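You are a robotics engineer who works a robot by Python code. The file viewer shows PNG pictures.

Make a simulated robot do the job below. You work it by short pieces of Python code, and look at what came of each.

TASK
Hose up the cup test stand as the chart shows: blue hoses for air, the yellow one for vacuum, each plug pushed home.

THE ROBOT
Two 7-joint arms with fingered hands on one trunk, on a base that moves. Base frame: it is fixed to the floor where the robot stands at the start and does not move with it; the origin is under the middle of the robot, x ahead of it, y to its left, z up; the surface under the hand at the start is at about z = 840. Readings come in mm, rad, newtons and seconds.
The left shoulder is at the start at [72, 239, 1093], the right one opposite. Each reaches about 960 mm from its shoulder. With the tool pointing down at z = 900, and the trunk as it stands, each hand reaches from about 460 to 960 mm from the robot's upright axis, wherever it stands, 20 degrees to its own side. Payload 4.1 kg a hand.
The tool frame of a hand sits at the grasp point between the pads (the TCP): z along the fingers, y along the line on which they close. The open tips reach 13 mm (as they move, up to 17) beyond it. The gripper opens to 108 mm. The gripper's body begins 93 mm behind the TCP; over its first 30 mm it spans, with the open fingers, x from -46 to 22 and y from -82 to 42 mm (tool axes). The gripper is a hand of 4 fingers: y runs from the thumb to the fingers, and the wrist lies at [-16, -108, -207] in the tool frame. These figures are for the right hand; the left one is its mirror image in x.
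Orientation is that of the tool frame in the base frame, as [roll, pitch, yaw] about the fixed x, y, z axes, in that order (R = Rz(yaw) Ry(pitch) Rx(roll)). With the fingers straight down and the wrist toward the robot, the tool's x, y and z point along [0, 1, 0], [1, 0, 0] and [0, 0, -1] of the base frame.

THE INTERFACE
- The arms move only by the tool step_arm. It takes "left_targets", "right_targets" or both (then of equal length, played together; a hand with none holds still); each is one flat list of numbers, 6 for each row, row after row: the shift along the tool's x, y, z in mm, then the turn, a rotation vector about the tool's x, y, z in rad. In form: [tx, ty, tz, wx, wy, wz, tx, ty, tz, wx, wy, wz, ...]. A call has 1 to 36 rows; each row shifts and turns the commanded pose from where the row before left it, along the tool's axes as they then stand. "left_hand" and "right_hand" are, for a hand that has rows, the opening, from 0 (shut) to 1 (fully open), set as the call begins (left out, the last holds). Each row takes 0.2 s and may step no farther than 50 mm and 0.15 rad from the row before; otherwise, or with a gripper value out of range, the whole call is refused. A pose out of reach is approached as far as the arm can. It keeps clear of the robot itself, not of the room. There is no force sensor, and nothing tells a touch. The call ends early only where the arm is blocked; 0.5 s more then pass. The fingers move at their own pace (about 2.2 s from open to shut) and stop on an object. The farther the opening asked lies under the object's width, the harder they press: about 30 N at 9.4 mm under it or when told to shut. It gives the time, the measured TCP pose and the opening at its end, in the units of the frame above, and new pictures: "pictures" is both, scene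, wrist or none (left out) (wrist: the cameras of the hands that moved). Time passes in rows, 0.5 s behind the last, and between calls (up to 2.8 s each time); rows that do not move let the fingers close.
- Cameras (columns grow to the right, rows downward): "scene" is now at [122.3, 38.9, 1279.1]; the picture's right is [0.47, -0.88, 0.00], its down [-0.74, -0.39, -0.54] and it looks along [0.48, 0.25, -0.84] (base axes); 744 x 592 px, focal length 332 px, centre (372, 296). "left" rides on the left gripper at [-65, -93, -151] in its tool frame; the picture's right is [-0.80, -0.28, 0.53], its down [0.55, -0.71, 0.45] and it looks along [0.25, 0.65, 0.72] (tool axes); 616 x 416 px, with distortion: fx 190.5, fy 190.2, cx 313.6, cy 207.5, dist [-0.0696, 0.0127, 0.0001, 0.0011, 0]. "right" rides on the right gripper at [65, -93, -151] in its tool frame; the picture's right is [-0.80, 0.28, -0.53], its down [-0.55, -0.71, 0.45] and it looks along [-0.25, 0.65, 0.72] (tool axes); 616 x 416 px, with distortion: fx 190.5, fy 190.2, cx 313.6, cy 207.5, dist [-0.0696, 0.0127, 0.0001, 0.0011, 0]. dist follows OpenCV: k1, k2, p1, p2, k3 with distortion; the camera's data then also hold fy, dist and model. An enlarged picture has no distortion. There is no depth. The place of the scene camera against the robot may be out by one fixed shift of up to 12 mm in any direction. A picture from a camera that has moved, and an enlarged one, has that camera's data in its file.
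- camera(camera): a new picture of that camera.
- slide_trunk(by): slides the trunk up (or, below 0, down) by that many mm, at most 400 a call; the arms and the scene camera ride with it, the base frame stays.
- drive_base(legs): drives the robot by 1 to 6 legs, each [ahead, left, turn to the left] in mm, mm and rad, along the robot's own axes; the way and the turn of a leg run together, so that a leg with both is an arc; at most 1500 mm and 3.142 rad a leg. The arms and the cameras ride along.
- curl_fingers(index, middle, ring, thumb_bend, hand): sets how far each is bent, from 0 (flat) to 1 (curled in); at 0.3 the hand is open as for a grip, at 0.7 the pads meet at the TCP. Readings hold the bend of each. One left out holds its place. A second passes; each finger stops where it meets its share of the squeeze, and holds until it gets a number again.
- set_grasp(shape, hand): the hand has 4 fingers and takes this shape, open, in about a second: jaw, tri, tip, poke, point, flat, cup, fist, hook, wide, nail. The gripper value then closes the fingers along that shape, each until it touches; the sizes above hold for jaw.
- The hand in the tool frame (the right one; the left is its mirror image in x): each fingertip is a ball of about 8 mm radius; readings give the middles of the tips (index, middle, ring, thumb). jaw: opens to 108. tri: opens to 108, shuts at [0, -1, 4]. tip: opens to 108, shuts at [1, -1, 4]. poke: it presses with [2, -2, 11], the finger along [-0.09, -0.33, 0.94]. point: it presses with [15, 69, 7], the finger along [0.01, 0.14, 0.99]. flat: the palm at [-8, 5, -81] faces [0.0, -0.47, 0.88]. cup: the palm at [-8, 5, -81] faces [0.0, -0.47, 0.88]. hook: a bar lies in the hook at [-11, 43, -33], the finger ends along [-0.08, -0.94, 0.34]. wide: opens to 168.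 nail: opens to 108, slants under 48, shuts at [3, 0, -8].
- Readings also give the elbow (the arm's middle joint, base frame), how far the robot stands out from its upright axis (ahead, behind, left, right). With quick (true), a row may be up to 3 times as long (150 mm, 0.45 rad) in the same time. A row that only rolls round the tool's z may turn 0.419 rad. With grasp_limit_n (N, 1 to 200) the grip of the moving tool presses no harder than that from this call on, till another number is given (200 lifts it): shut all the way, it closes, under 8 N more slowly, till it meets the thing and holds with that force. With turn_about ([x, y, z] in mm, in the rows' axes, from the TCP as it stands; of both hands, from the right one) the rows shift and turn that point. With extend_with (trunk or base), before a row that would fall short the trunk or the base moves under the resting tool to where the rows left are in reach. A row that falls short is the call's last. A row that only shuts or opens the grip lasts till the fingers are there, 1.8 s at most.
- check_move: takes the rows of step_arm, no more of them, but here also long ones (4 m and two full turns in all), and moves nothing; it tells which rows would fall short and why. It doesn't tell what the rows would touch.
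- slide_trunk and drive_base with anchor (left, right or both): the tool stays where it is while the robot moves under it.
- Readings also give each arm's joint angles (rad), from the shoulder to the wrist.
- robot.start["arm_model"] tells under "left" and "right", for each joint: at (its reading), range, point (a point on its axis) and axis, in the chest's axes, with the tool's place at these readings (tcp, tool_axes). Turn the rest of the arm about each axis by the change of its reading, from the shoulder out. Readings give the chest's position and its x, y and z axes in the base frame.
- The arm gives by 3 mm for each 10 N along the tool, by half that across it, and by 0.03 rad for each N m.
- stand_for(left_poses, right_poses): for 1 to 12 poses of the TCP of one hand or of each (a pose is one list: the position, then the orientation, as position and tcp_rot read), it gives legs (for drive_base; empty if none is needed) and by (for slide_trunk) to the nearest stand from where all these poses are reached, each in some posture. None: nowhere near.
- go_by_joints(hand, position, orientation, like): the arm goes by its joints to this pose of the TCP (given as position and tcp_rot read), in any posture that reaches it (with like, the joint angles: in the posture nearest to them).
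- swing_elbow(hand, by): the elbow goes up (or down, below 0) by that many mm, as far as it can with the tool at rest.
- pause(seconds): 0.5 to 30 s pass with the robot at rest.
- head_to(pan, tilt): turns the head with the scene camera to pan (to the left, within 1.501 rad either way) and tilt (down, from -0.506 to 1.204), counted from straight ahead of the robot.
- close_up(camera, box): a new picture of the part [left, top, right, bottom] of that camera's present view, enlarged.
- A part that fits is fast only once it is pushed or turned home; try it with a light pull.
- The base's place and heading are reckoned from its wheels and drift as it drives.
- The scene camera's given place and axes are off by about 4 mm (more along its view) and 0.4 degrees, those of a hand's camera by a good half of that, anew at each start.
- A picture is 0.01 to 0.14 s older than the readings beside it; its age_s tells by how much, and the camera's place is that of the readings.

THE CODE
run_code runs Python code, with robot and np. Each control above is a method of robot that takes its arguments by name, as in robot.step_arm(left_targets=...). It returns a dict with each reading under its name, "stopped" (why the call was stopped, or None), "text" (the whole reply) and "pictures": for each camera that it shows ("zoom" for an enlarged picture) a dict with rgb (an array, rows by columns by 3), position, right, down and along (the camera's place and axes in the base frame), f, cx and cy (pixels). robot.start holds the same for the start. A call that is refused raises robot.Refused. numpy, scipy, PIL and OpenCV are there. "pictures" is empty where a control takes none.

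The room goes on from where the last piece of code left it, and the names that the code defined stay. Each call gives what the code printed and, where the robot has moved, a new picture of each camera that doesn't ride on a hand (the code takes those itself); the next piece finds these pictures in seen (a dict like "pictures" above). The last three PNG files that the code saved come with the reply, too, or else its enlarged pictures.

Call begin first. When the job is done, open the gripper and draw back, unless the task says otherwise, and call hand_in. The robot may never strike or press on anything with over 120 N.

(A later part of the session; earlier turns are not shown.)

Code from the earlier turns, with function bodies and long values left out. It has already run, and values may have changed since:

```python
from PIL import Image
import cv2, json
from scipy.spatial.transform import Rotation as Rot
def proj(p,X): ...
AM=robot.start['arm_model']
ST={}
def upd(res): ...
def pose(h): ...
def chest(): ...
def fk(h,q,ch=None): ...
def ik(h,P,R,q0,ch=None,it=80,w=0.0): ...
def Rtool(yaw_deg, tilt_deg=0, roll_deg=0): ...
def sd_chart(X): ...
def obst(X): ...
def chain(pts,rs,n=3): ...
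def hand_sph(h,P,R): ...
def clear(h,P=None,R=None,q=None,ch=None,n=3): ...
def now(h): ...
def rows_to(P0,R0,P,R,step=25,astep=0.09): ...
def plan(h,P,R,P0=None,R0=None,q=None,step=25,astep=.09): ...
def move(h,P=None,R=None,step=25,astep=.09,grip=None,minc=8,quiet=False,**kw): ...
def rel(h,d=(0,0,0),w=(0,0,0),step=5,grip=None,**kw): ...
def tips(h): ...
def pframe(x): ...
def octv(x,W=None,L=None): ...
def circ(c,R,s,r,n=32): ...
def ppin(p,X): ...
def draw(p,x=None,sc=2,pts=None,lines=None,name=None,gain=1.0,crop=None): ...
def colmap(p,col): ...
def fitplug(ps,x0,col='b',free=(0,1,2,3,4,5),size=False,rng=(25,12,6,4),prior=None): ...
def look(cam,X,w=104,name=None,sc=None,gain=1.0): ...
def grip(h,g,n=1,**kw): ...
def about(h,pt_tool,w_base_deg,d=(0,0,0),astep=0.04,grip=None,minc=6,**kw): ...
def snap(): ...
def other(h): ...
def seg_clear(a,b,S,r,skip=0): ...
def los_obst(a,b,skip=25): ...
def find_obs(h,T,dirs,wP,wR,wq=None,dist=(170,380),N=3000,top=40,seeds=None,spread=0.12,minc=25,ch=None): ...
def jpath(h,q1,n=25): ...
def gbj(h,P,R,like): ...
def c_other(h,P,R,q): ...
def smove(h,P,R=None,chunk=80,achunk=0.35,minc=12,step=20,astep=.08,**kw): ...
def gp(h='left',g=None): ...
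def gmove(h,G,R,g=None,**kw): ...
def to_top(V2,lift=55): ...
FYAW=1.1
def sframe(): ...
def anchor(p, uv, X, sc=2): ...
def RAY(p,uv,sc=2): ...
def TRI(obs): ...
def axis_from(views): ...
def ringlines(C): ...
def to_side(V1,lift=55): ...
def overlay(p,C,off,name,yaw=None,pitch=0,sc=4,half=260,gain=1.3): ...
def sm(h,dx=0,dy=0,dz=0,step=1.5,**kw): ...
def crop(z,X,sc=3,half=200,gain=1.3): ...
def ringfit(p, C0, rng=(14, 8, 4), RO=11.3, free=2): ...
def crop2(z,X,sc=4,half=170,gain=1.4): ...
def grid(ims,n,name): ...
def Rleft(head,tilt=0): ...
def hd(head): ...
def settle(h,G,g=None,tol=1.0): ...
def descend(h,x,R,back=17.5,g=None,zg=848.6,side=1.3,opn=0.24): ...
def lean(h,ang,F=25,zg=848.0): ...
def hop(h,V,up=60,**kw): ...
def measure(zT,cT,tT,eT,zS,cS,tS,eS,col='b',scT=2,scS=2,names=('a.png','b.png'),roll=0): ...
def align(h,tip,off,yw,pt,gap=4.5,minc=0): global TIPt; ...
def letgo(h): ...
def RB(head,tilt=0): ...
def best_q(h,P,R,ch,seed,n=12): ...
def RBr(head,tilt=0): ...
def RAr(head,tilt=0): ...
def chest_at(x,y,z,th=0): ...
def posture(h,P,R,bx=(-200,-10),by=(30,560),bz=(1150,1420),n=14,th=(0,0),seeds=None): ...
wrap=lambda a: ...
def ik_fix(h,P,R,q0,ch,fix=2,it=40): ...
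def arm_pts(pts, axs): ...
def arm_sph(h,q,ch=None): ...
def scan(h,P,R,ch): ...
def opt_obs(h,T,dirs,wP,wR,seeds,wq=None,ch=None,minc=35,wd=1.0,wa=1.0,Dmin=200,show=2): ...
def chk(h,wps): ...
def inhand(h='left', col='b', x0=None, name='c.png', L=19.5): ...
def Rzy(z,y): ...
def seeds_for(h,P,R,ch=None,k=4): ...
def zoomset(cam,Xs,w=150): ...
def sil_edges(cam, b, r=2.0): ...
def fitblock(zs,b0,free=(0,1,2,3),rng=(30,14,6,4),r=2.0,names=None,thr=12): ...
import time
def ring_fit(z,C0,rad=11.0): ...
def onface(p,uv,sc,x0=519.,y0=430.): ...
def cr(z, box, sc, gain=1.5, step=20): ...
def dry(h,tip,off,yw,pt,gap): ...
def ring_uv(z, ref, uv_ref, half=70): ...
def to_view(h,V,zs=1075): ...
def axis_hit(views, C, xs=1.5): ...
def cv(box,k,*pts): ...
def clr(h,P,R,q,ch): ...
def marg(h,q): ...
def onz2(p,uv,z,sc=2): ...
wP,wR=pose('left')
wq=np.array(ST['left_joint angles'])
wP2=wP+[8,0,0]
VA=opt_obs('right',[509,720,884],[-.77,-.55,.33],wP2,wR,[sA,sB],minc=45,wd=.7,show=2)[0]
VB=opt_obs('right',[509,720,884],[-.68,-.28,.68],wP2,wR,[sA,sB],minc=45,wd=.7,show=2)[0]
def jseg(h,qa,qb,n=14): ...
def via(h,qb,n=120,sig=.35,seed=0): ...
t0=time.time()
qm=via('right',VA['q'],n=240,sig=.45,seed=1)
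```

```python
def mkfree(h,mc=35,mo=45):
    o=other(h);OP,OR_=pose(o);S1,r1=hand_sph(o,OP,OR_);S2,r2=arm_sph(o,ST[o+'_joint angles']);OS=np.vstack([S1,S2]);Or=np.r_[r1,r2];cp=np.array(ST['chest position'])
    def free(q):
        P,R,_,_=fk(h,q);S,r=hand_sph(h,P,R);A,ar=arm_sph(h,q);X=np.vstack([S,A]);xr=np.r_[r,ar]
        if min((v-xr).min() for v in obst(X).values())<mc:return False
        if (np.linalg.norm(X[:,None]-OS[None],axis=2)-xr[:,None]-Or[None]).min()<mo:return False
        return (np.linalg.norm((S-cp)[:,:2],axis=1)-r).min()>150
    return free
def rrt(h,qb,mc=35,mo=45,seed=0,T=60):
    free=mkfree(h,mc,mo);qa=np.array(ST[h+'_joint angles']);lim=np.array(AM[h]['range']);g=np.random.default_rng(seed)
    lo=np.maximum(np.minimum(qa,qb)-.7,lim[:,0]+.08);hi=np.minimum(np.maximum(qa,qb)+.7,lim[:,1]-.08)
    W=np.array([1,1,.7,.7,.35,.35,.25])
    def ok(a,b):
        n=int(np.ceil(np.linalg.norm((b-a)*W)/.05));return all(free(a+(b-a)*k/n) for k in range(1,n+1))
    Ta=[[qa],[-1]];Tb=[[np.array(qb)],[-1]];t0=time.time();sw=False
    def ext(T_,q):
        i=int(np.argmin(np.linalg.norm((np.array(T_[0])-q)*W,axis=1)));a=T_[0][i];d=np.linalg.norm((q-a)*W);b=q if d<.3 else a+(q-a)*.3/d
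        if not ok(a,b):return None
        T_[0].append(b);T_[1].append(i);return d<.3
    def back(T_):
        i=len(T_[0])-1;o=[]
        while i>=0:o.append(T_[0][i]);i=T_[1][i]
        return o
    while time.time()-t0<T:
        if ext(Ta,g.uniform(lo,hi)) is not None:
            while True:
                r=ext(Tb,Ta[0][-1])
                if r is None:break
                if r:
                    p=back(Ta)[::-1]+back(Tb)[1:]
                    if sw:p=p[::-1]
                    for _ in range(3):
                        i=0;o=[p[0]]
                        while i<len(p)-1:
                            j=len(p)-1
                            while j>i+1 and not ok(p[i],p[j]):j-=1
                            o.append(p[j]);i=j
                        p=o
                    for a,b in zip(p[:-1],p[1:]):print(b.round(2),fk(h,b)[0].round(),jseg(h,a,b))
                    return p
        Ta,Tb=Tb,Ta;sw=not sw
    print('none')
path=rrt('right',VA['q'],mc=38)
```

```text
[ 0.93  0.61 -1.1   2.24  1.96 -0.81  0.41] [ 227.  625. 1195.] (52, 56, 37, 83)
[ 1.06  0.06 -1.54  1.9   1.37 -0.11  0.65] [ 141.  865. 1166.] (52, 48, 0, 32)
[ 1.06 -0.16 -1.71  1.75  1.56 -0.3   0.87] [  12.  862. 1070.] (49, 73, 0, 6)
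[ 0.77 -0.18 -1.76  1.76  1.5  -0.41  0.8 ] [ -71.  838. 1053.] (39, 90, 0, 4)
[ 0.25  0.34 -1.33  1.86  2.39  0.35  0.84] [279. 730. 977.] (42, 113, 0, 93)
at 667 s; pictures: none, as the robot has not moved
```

```python
sp=np.array(snap()['position']);print(sp,ST['trunk travel left (down, up)'])
T=np.array([509,720,884.])
WS,Wr=hand_sph('left',wP2,wR)
for dz in (0,-100,-200,-300,-380,-450):
    ch=(np.array(ST['chest position'])+[0,0,dz],chest()[1]);best=None
    q,e=ik('left',wP2,wR,wq,ch);AS,Ar=arm_sph('left',q,ch)
    C_=sp+[0,0,dz];d=(C_-T)/np.linalg.norm(C_-T)
    print(dz,q.round(2),round(float(e),3),marg('left',q),clr('left',wP2,wR,q,ch)[:3],'d',d.round(2),int(np.linalg.norm(C_-T)),'los',int(seg_clear(T,C_,np.vstack([WS,AS]),np.r_[Wr,Ar])))
```

```text
[  88.8  551.3 1602.6] [-919.0, 21.0]
0 [ 1.27  0.48 -1.93  1.36 -1.9   1.45 -0.25] 0.0 0.56 [('hand-pipe', 22), ('hand-reg', 25), ('arm-chart', 31)] d [-0.49 -0.2   0.85] 849 los -23
-100 [ 1.42  0.6  -1.89  1.58 -1.81  1.55 -0.22] 0.0 0.46 [('hand-pipe', 22), ('hand-reg', 25), ('arm-chart', 31)] d [-0.55 -0.22  0.81] 766 los -16
-200 [ 1.57  0.71 -1.83  1.74 -1.69  1.65 -0.24] 0.0 0.36 [('hand-pipe', 22), ('hand-reg', 25), ('arm-chart', 31)] d [-0.61 -0.25  0.75] 688 los -7
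-300 [ 1.73  0.81 -1.77  1.81 -1.57  1.75 -0.29] 0.0 0.26 [('hand-pipe', 22), ('hand-reg', 25), ('arm-chart', 30)] d [-0.68 -0.27  0.68] 616 los 3
-380 [ 1.85  0.88 -1.73  1.82 -1.47  1.84 -0.37] 0.0 0.17 [('hand-pipe', 22), ('hand-reg', 25), ('arm-chart', 30)] d [-0.74 -0.3   0.6 ] 565 los 4
-450 [ 1.95  0.93 -1.69  1.79 -1.39  1.92 -0.45] 0.0 0.08 [('hand-pipe', 22), ('hand-reg', 25), ('arm-chart', 29)] d [-0.8  -0.32  0.51] 526 los 9
at 667 s; pictures: none, as the robot has not moved
```

```python
chl=(np.array(ST['chest position'])+[0,0,-350],chest()[1])
print(pose('right')[1].round(2))
for P,R in (([330,-80,1340],Rtool(0,0)),([380,-100,1340],pose('right')[1]),([300,-150,1340],Rtool(10,0))):
    P=np.array(P,float);q,e=ik('right',P,R,ST['right_joint angles']);print(P,q.round(2),round(float(e),3),marg('right',q),clr('right',P-[0,0,350],R,q,chl)[:3])
```

```text
[[-0.28  0.95 -0.11]
 [ 0.93  0.3   0.22]
 [ 0.25 -0.04 -0.97]]
[ 330.  -80. 1340.] [ 1.29  2.45 -1.38  2.22  1.91 -0.78  0.09] 0.0 0.12 [('hand-table', 149), ('hand-chart', 153), ('arm-table', 176)]
[ 380. -100. 1340.] [ 1.41  2.16 -1.43  1.72  2.38 -1.12 -0.44] 0.0 0.41 [('hand-table', 148), ('arm-table', 178), ('arm-chart', 185)]
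[ 300. -150. 1340.] [ 1.4   2.43 -1.48  1.94  2.19 -0.95 -0.45] 0.0 0.14 [('hand-table', 149), ('arm-table', 178), ('arm-chart', 185)]
at 667 s; pictures: none, as the robot has not moved
```

```python
smove('right',[400,-100,1330],pose('right')[1],minc=40)
P0=pose('left')[0]
for k in range(2):
    r=upd(robot.slide_trunk(by=-170,anchor='left'));print(r['stopped'],ST['chest position'],pose('left')[0]-P0,ST['left_joint angles'],now('left'),now('right'))
    if r['stopped'] or np.linalg.norm(pose('left')[0]-P0)>8:break
r=upd(robot.head_to(pan=0.4,tilt=0.7))
zs1=look('scene',[500,720,884],124,'a.png',gain=1.3)
```

```text
right at [ 399.1  -98.6 1328. ] err [-0.9  1.4 -2. ] [-0.1  0.2  0.1] q [ 1.41  2.11 -1.46  1.7   2.37 -1.1  -0.44] [('hand-chart', 316), ('arm-chart', 379), ('hand-wall', 380)]
None [-37.2, 522.2, 1241.7] [0.  0.2 0.5] [1.545, 0.681, -1.869, 1.737, -1.716, 1.613, -0.19] [('hand-pipe', 25), ('arm-chart', 26), ('hand-chart', 32)] [('hand-chart', 227), ('arm-chart', 276), ('arm-gus', 286)]
None [-39.1, 521.7, 1073.0] [ 0.6 -0.2  0.3] [1.799, 0.852, -1.752, 1.857, -1.501, 1.791, -0.297] [('arm-chart', 23), ('hand-pipe', 24), ('hand-chart', 32)] [('arm-table', 189), ('arm-chart', 193), ('hand-chart', 205)]
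at 681 s; pictures: scene, a.png
```

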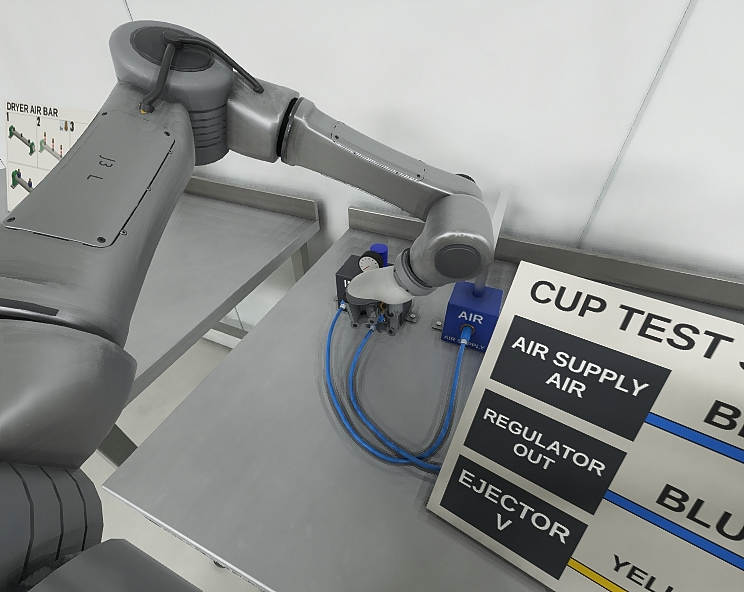

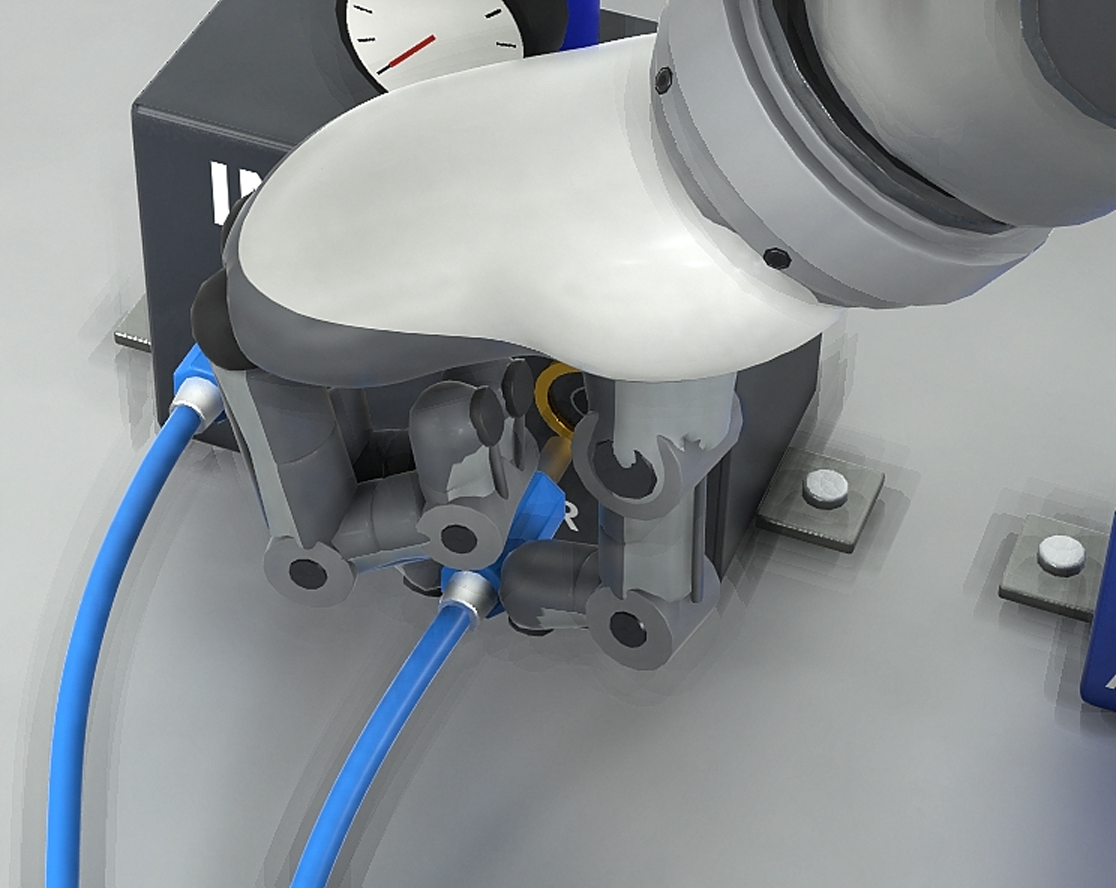

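```python
z1=look('left',gp('left')+[32,0,0],104,'b.png',gain=1.3)
def cr15(z,box,sc,gain=1.5,step=10):
    im=draw(z,None,sc=sc,gain=gain);k=sc/1.5
    l,t,r,b=box;im=np.ascontiguousarray(im[int(t*k):int(b*k),int(l*k):int(r*k)])
    for u in range((l//step+1)*step,r,step):
        x=int((u+.5)*k-.5-l*k);cv2.line(im,(x,0),(x,8),(255,0,0),1)
        if u%(step*2)==0:cv2.putText(im,str(u),(x-14,22),0,.45,(255,0,0),1)
    for v in range((t//step+1)*step,b,step):
        y=int((v+.5)*k-.5-t*k);cv2.line(im,(0,y),(8,y),(255,0,0),1)
        if v%(step*2)==0:cv2.putText(im,str(v),(10,y+4),0,.45,(255,0,0),1)
    return im
Image.fromarray(cr15(zs1,[420,340,660,640],6,1.6)).save('a.png')
print(zs1['position'],z1['position'])
```

```text
[  99.   561.  1284.1] [ 528.8  625.7 1029.3]
at 681 s; pictures: b.png, a.png
```

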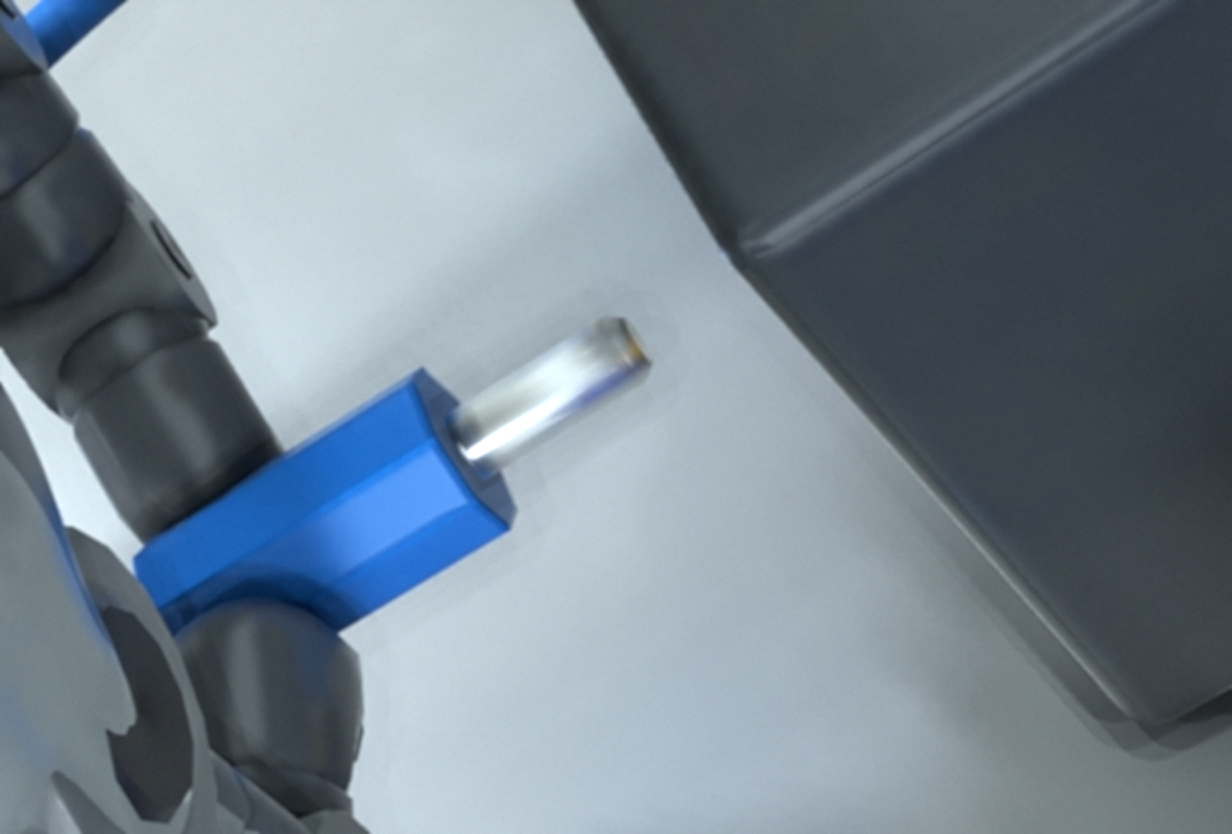

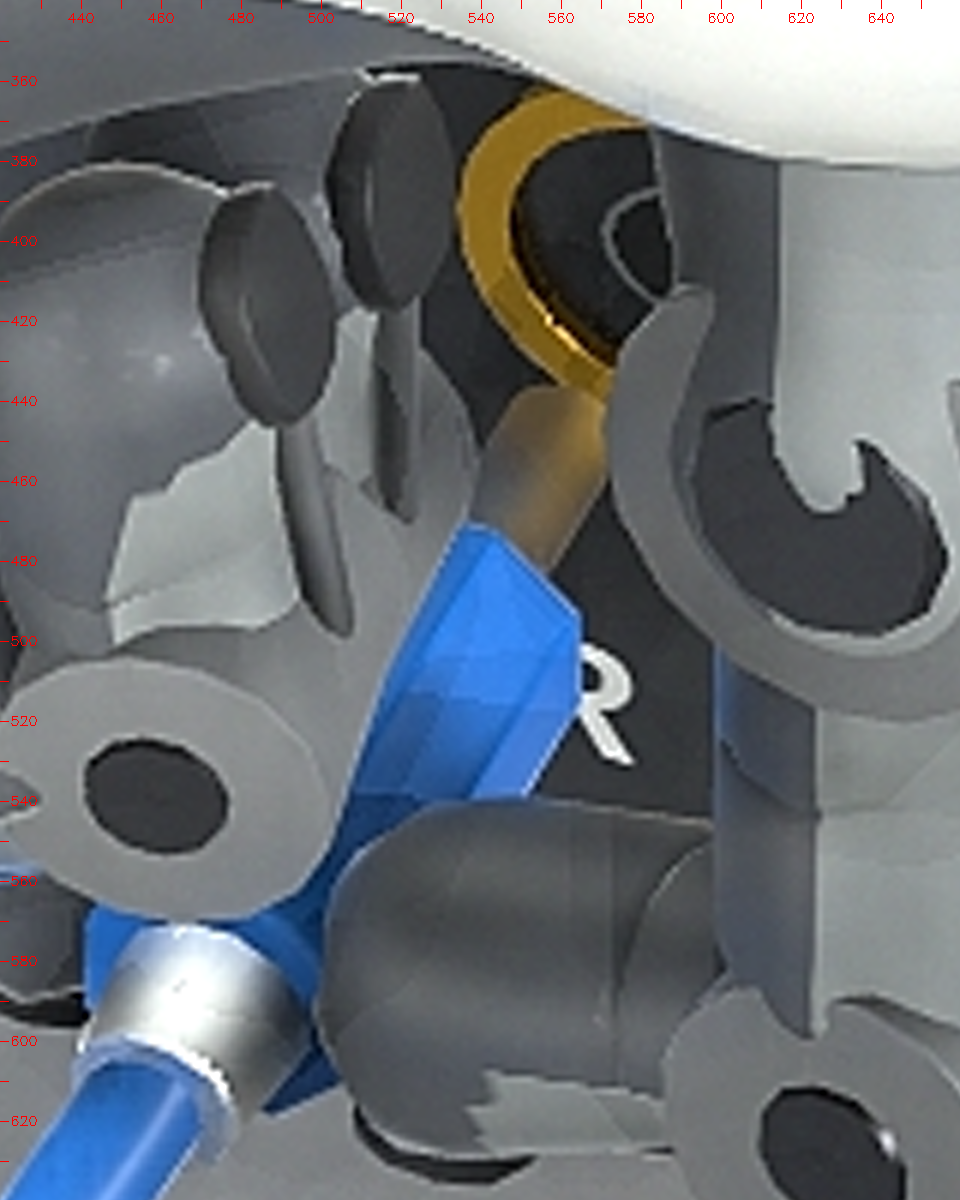

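```python
def plug_from(zL,tipuv,eL,zO,scO,eO,zt=-9.0):
    d,yw,pt=axis_from([(zL,2,eL),(zO,scO,eO)])
    P,R=pose('left');o,r=RAY(zL,tipuv,2)
    # the axis passes through the grip point
    G=gp('left');A=np.stack([r,-d],1);s=np.linalg.lstsq(A,G-o,rcond=None)[0];tip=o+r*s[0]
    print('yaw',round(yw,1),'pitch',round(pt,1),'tip',tip.round(1),'from grip',s[1].round(1),'miss',(tip-G-d*s[1]).round(1));return tip,d,yw,pt
eL=[[(283,452),(420,368)],[(340,630),(508,530)]]
tip,d,yw,pt=plug_from(z1,(637,342),eL,zs1,1.5,[[(458.8,616.3),(561.5,444.5)]])
plug_from(z1,(637,342),[[(455,410),(603,320)],[(500,470),(645,378)]],zs1,1.5,[[(458.8,616.3),(561.5,444.5)]])
print('top edge',onz2(z1,(573,0),927).round(1),onz2(z1,(715,238),927).round(1),'foot',onz2(z1,(1135,722),842).round(1))
pO=anchor(zs1,(561.5,444.5),tip,1.5);print('ferrule px',(proj(pO,tip-d*50.8)[0]+.5)*1.5-.5)
```

```text
yaw 2.2 pitch -4.3 tip [500.9 722.6 884.9] from grip 36.4 miss [0.  3.2 2.2]
yaw 1.1 pitch -1.4 tip [501.2 721.5 886.5] from grip 36.6 miss [-0.   2.8  1.9]
top edge [514.9 718.1 927. ] [515.5 697.5 927. ] foot [515.5 694.2 842. ]
ferrule px [466.334 603.629]
at 681 s; pictures: none, as the robot has not moved
```

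```python
def ring_at(pO,uv,sc,xr):
    o,r=RAY(pO,uv,sc);return o+r*(xr-o[0])/r[0]
def ov15(p,C,off,name,yaw=None,pitch=0,sc=8,half=330,gain=1.6):
    tip=C+sframe()@np.array(off,float);yaw=FYAW if yaw is None else yaw
    d=Rot.from_euler('ZY',[yaw,-pitch],degrees=True).as_matrix()[:,0];x=np.r_[tip-d*16.3,yaw,pitch,0]
    u=(proj(p,(tip+C)/2)[0]*sc).astype(int);cr_=[max(u[0]-half,0),max(u[1]-half,0),u[0]+half,u[1]+int(half*1.3)]
    a=draw(p,x,sc=sc,lines=ringlines(C)[:3],gain=gain,crop=cr_);b=draw(p,None,sc=sc,gain=gain,crop=cr_)
    Image.fromarray(np.hstack([a,b])).save(name)
CO=ring_at(pO,(584,406),1.5,513.6);off=sframe().T@(tip-CO);print(CO,off)
ov15(pO,CO,off,'a.png',yaw=1.2,pitch=-1)
```

```text
[513.6   722.96  884.483] [-12.715  -0.153   0.445]
at 681 s; pictures: a.png
```

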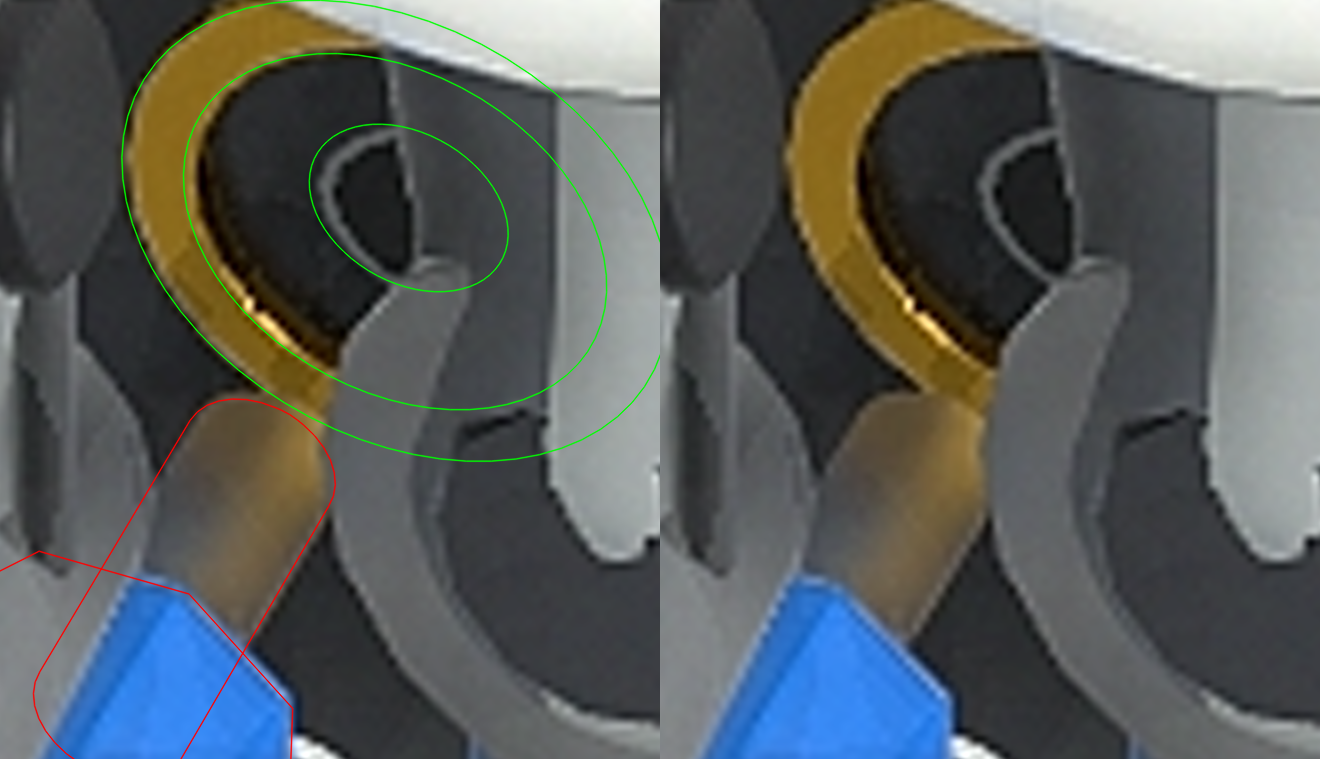

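```python
P,R=pose('left');TIPt=R.T@(tip-P)
sm('left',dx=11,dz=-0.3)
zs2=look('scene',[508,720,884],124,None)
z2=look('left',gp('left')+[32,0,0],104,'b.png',gain=1.3)
Image.fromarray(cr15(zs2,[440,320,680,600],6,1.6)).save('a.png')
```

```text
tip [511.3 723.2 885.5] gap 8.7 [-3.3, 12.0, -7.8] [-1.8, -11.0, -9.0]
at 683 s; pictures: scene, b.png, a.png
```

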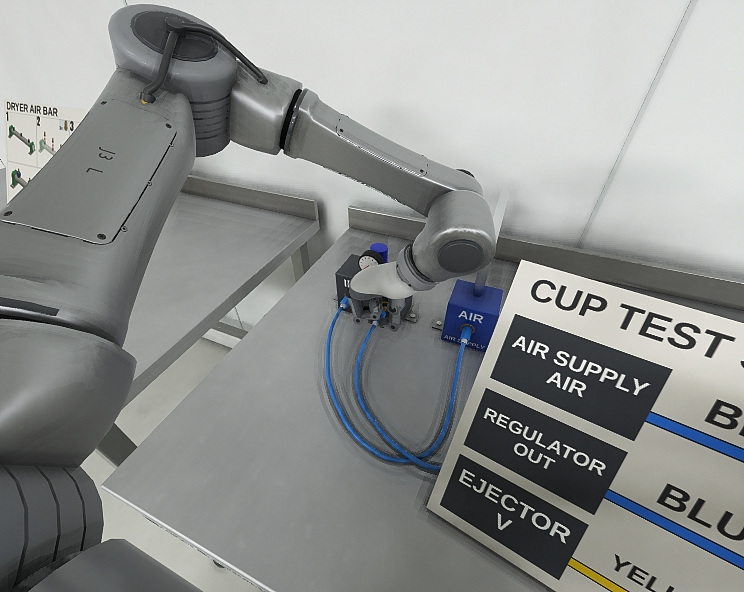

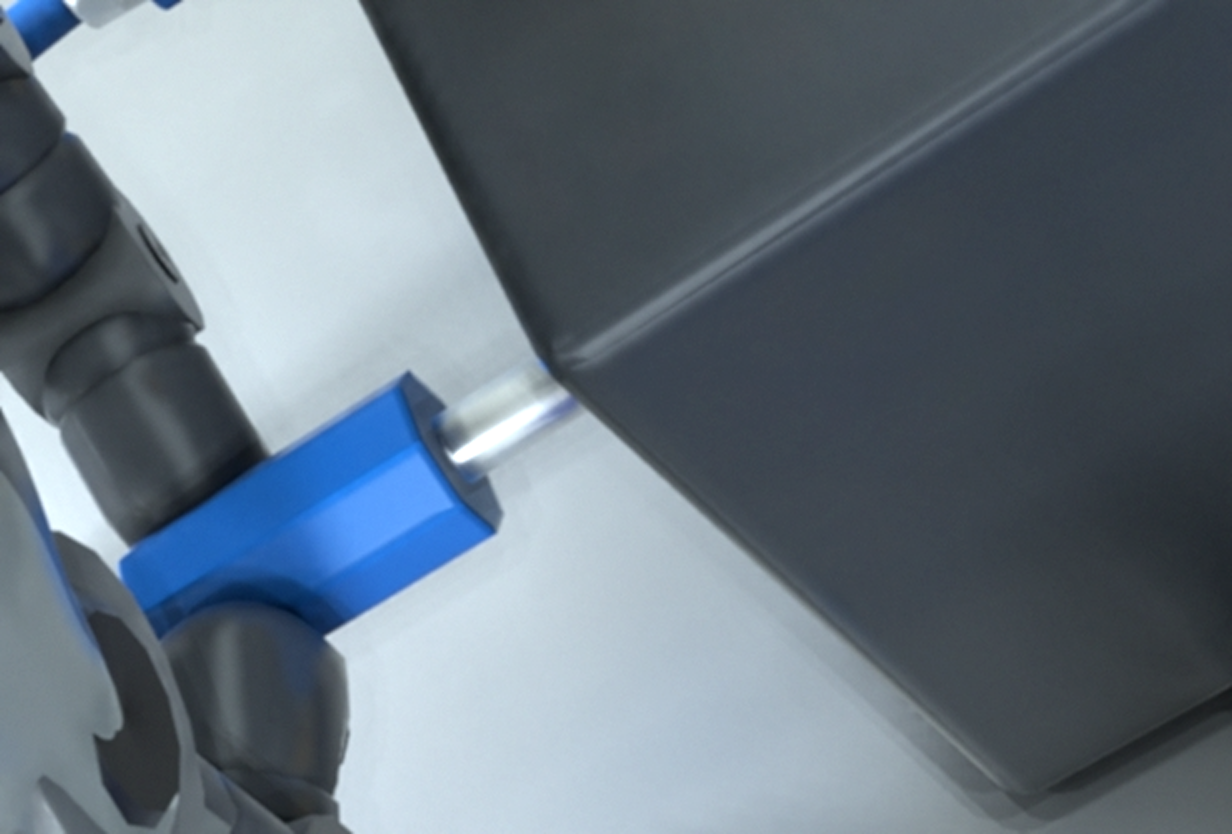

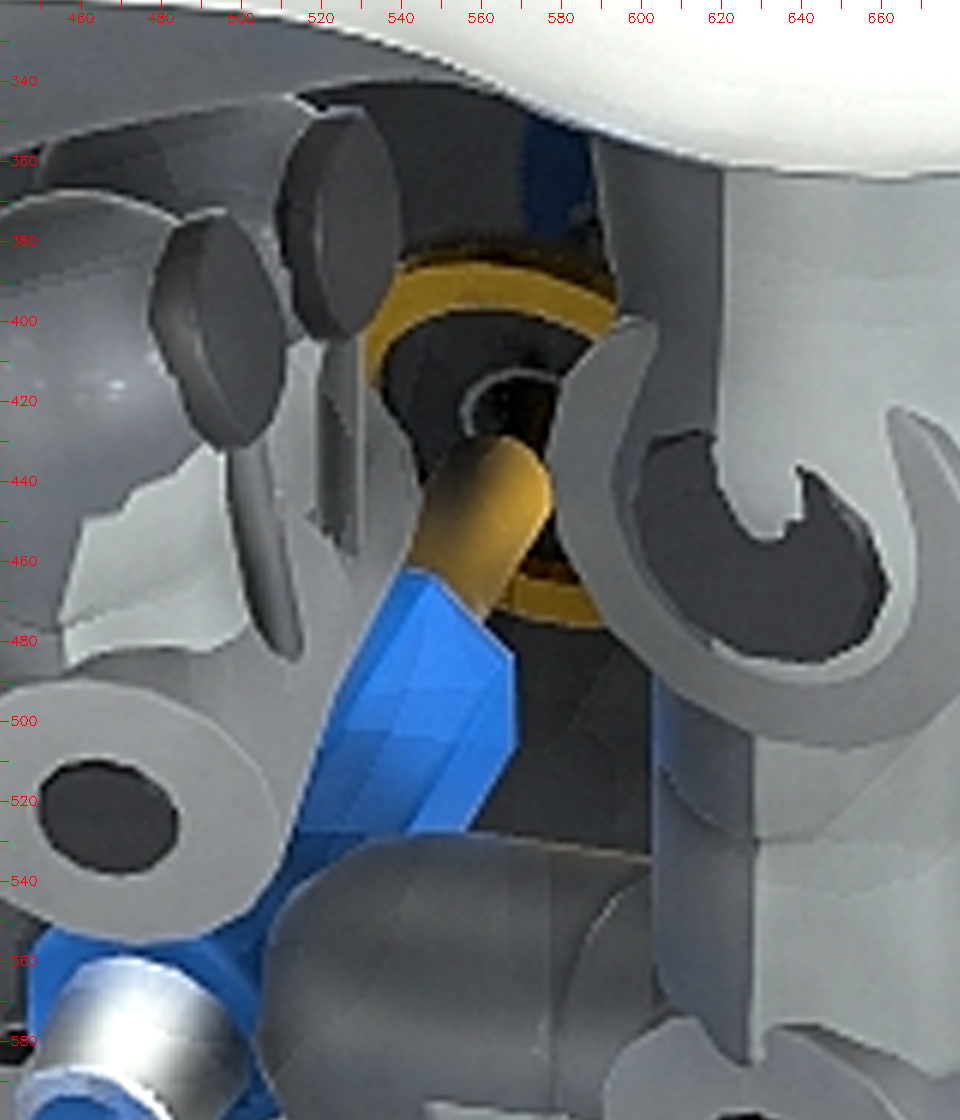

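```python
tip2,d,yw,pt=plug_from(z2,(624,346),[[(270,456),(407,372)],[(327,634),(495,534)]],zs2,1.5,[[(465.3,602.5),(566,437.5)]])
a=onz2(z2,(360,0),927);b=onz2(z2,(532,340),927);print(a.round(1),b.round(1),onz2(z2,(1012,790),842).round(1))
xr=a[0]-1.6+0.3
pO2=anchor(zs2,(566,437.5),tip2,1.5)
CO=ring_at(pO2,(571,431),1.5,xr);off=sframe().T@(tip2-CO);print(CO,off)
ov15(pO2,CO,off,'a.png',yaw=1.2,pitch=-1)
```

```text
yaw 1.3 pitch -2.9 tip [510.4 722.8 886.6] from grip 35.4 miss [0.  3.4 2.3]
[512.8 729.7 927. ] [513.7 699.2 927. ] [514.4 695.1 842. ]
[511.477 722.157 887.716] [-1.016  0.642 -1.115]
at 683 s; pictures: a.png
```

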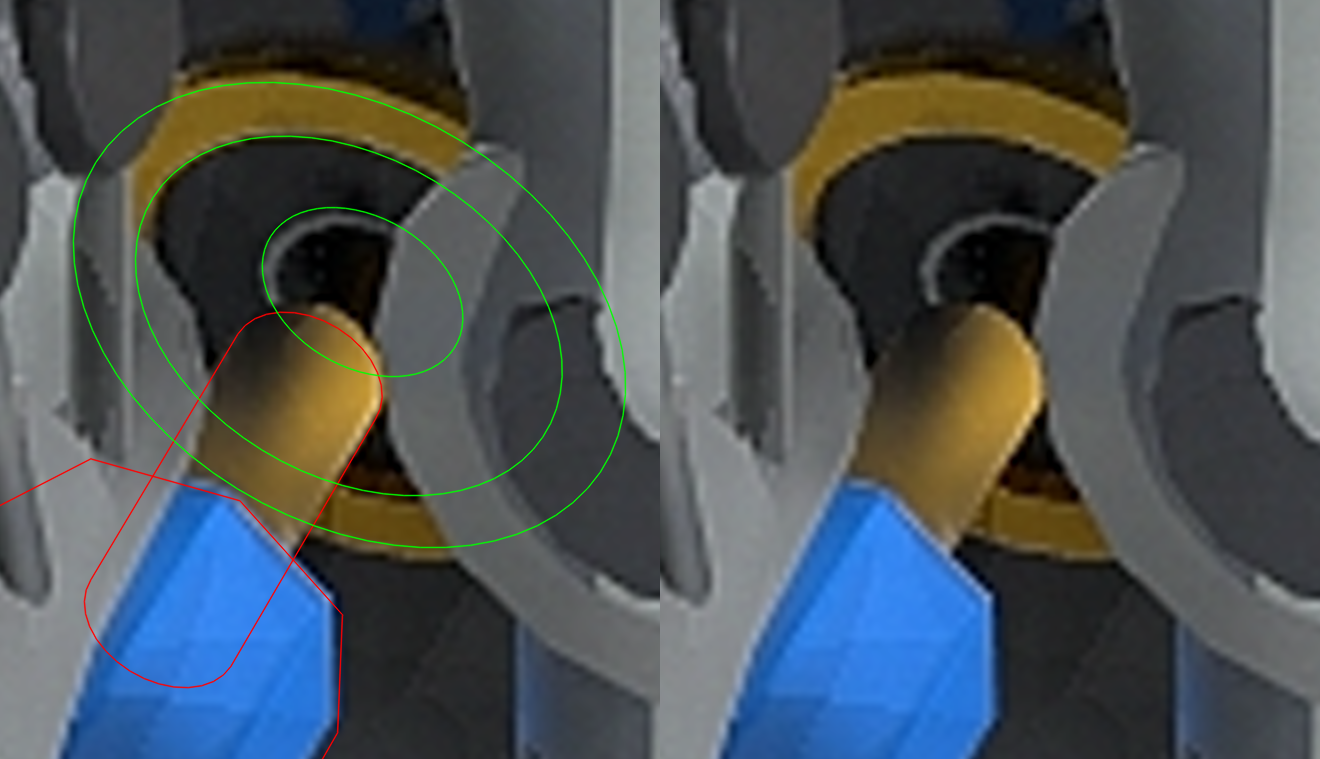

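```python
sm('left',dx=1,dy=-0.3,dz=0.5)
sm('left',dx=6)
zs3=look('scene',[508,720,884],124,None)
z3=look('left',gp('left')+[25,0,0],104,'b.png',gain=1.3)
Image.fromarray(cr15(zs3,[440,320,680,600],6,1.6)).save('a.png')
```

```text
tip [510.5 723.1 887.8] gap 8.8 [-3.3, 12.0, -7.8] [-1.8, -11.0, -9.0]
tip [517.1 723.8 886.6] gap 8.8 [-3.3, 12.0, -7.8] [-1.8, -11.0, -9.0]
at 684 s; pictures: scene, b.png, a.png
```

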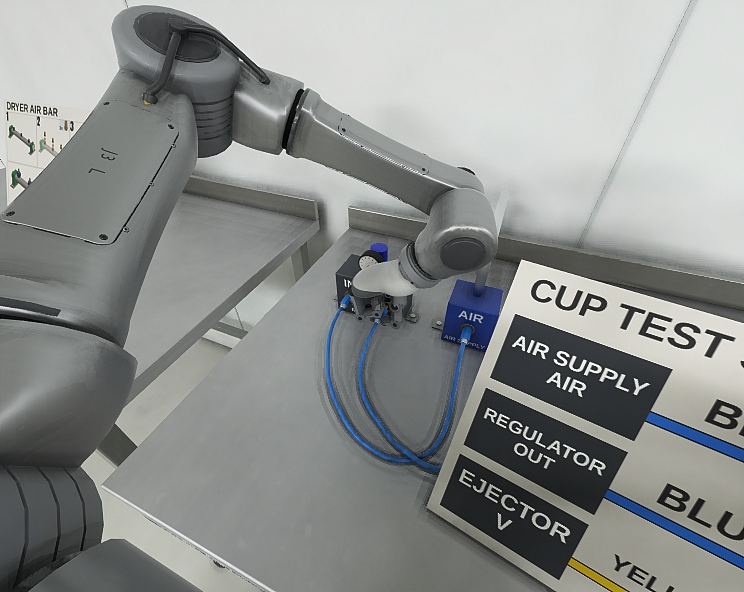

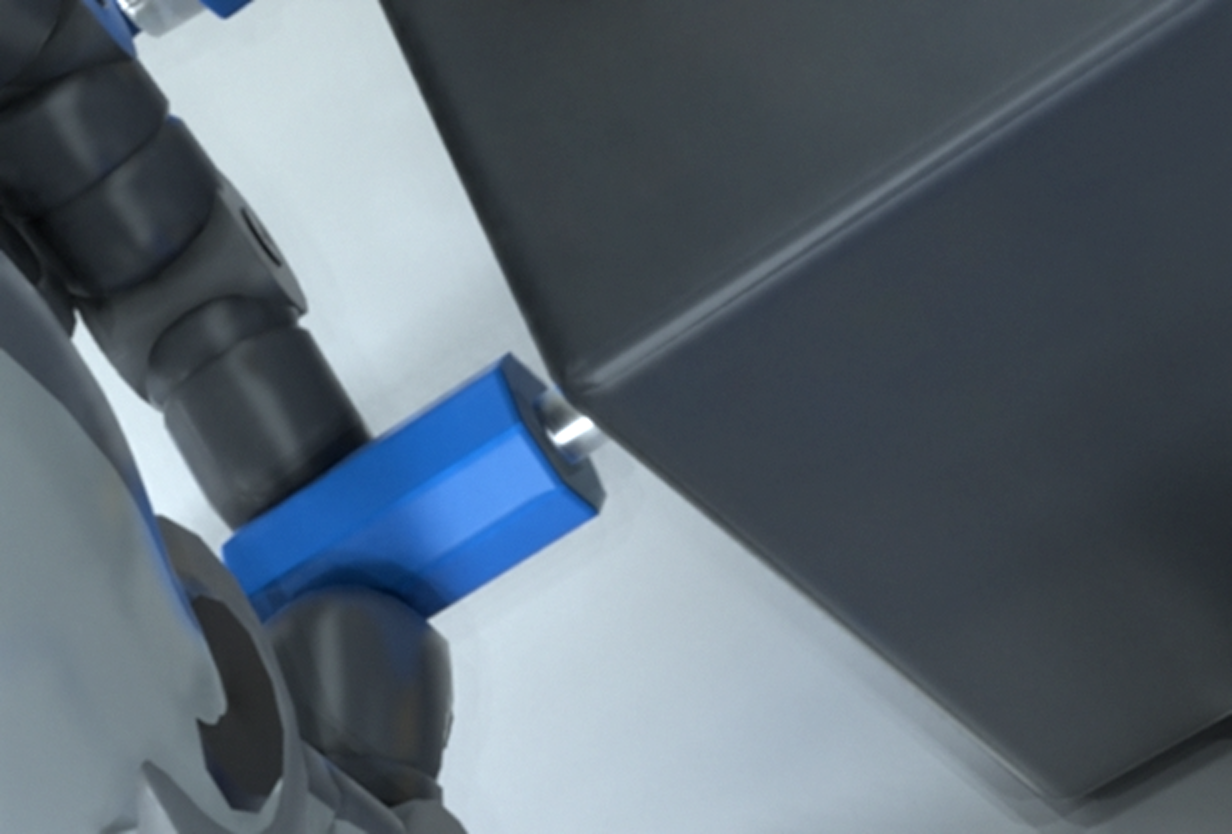

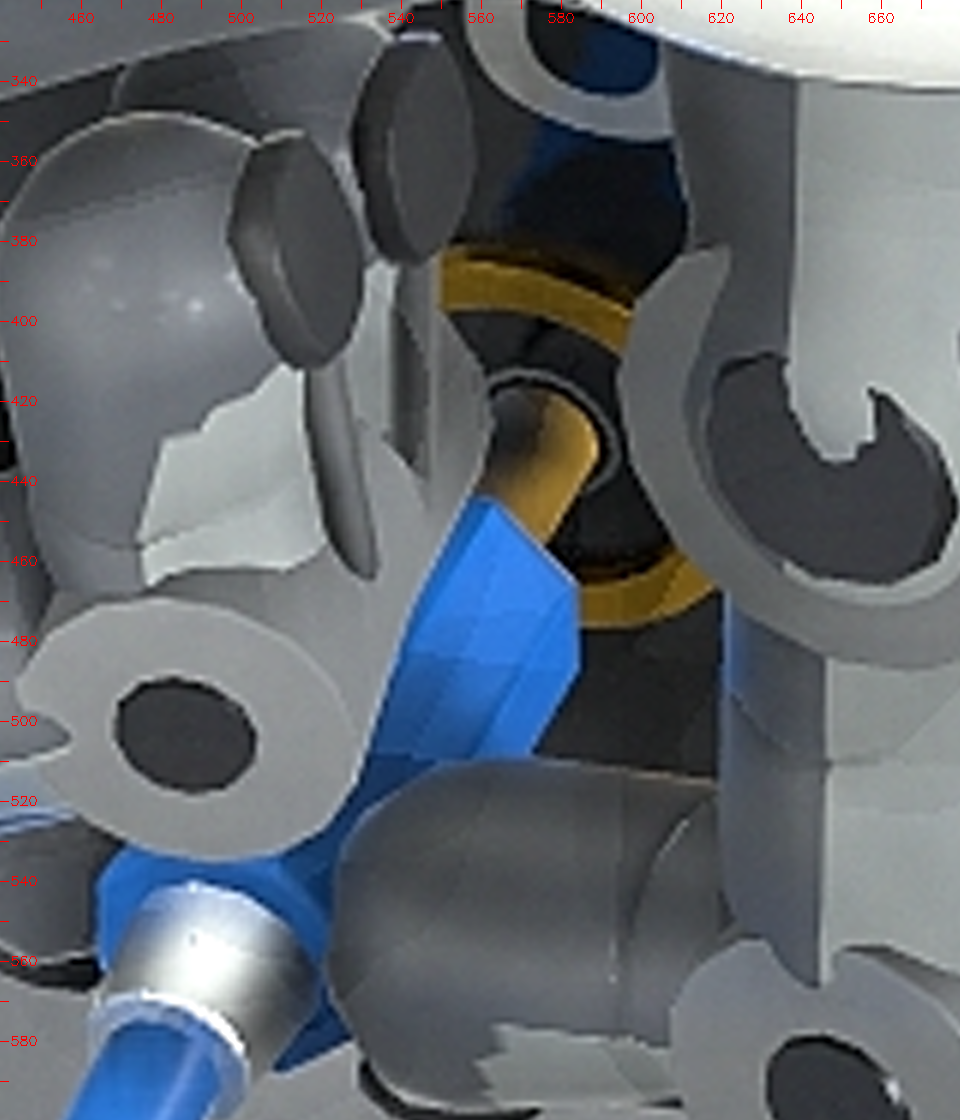

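```python
ims=[]
for dx in (7,7,2,2,2):
    sm('left',dx=dx,dz=0.2 if dx==2 else 0,step=1.5 if dx>2 else 1)
    z=look('scene',[508,720,884],124,None);ims.append(cr15(z,[450,340,670,580],3,1.5))
grid(ims,3,'a.png')
z3=look('left',gp('left')+[15,0,0],104,'b.png',gain=1.3)
```

```text
tip [523.7 723.2 885. ] gap 8.8 [-3.3, 12.0, -7.8] [-1.8, -11.0, -9.0]
tip [528.5 723.4 885.4] gap 8.9 [-3.3, 12.0, -7.8] [-1.8, -11.0, -9.0]
tip [531.5 722.2 886.3] gap 8.8 [-3.3, 12.0, -7.8] [-1.8, -11.0, -9.0]
tip [531.2 723.4 886.6] gap 8.9 [-3.3, 12.0, -7.8] [-1.8, -11.0, -9.0]
tip [533.5 722.7 886. ] gap 8.9 [-3.3, 12.0, -7.8] [-1.8, -11.0, -9.0]
at 690 s; pictures: scene, a.png, b.png
```

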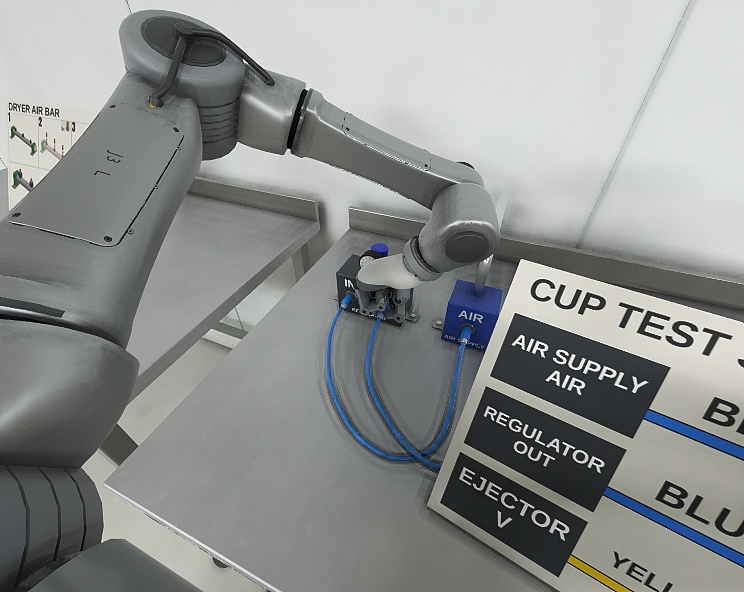

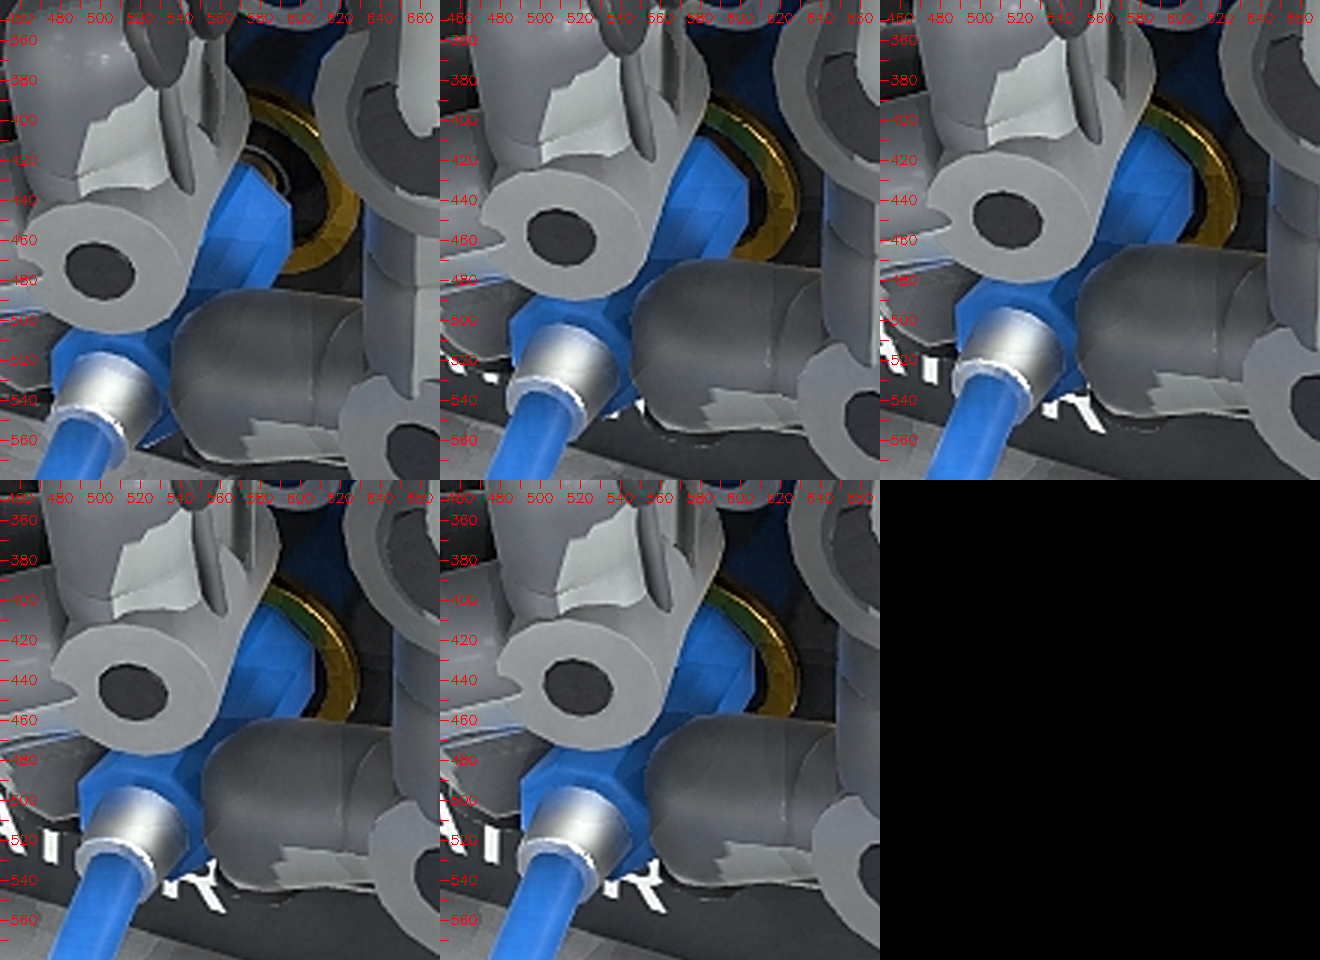

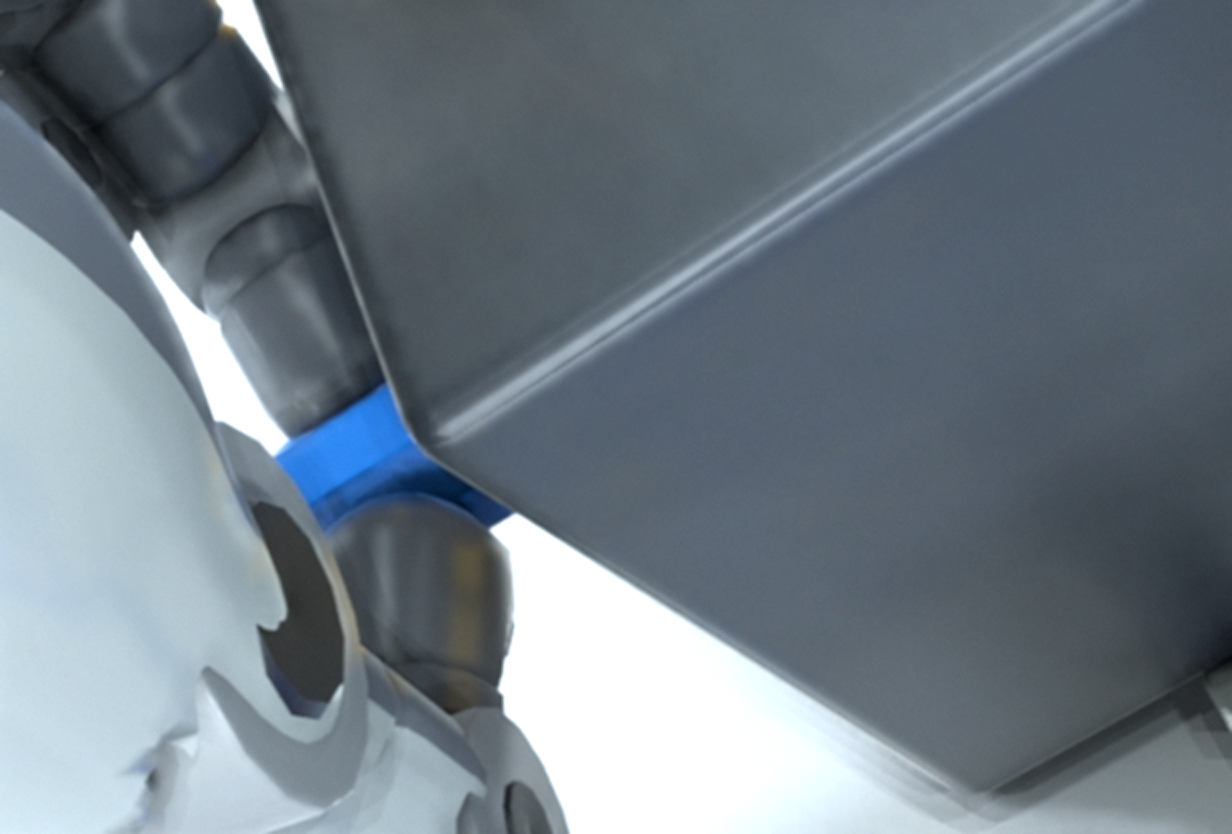

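```python
sm('left',dx=-7,dz=-0.4)
rel('left',[-0.5,0,0],grip=0.2);grip('left',0.24,2)
rel('left',[-4,0,6],step=3);rel('left',[-8,0,40],step=8);print(now('left'))
P,R=pose('left');smove('left',[455,790,960],R,minc=15)
z=look('scene',[500,720,884],124,'a.png',gain=1.3)
z=look('left',[505,745,884],150,'b.png',gain=1.3)
```

```text
tip [529.9 722.5 886.5] gap 9.0 [-3.3, 12.0, -7.8] [-1.8, -11.0, -9.0]
left gap 25.7 [-1.8, 21.1, -6.9] [-0.3, -21.2, -9.0] [491.  717.6 879. ]
[('hand-reg', 22), ('arm-chart', 35), ('hand-chart', 47)]
left at [456.9 787.  957.3] err [ 1.9 -3.  -2.7] [-0.1 -0.1  0. ] q [ 2.    1.08 -1.86  1.92 -1.44  1.79 -0.5 ] [('hand-reg', 43), ('arm-chart', 99), ('hand-chart', 106)]
at 698 s; pictures: scene, a.png, b.png
```

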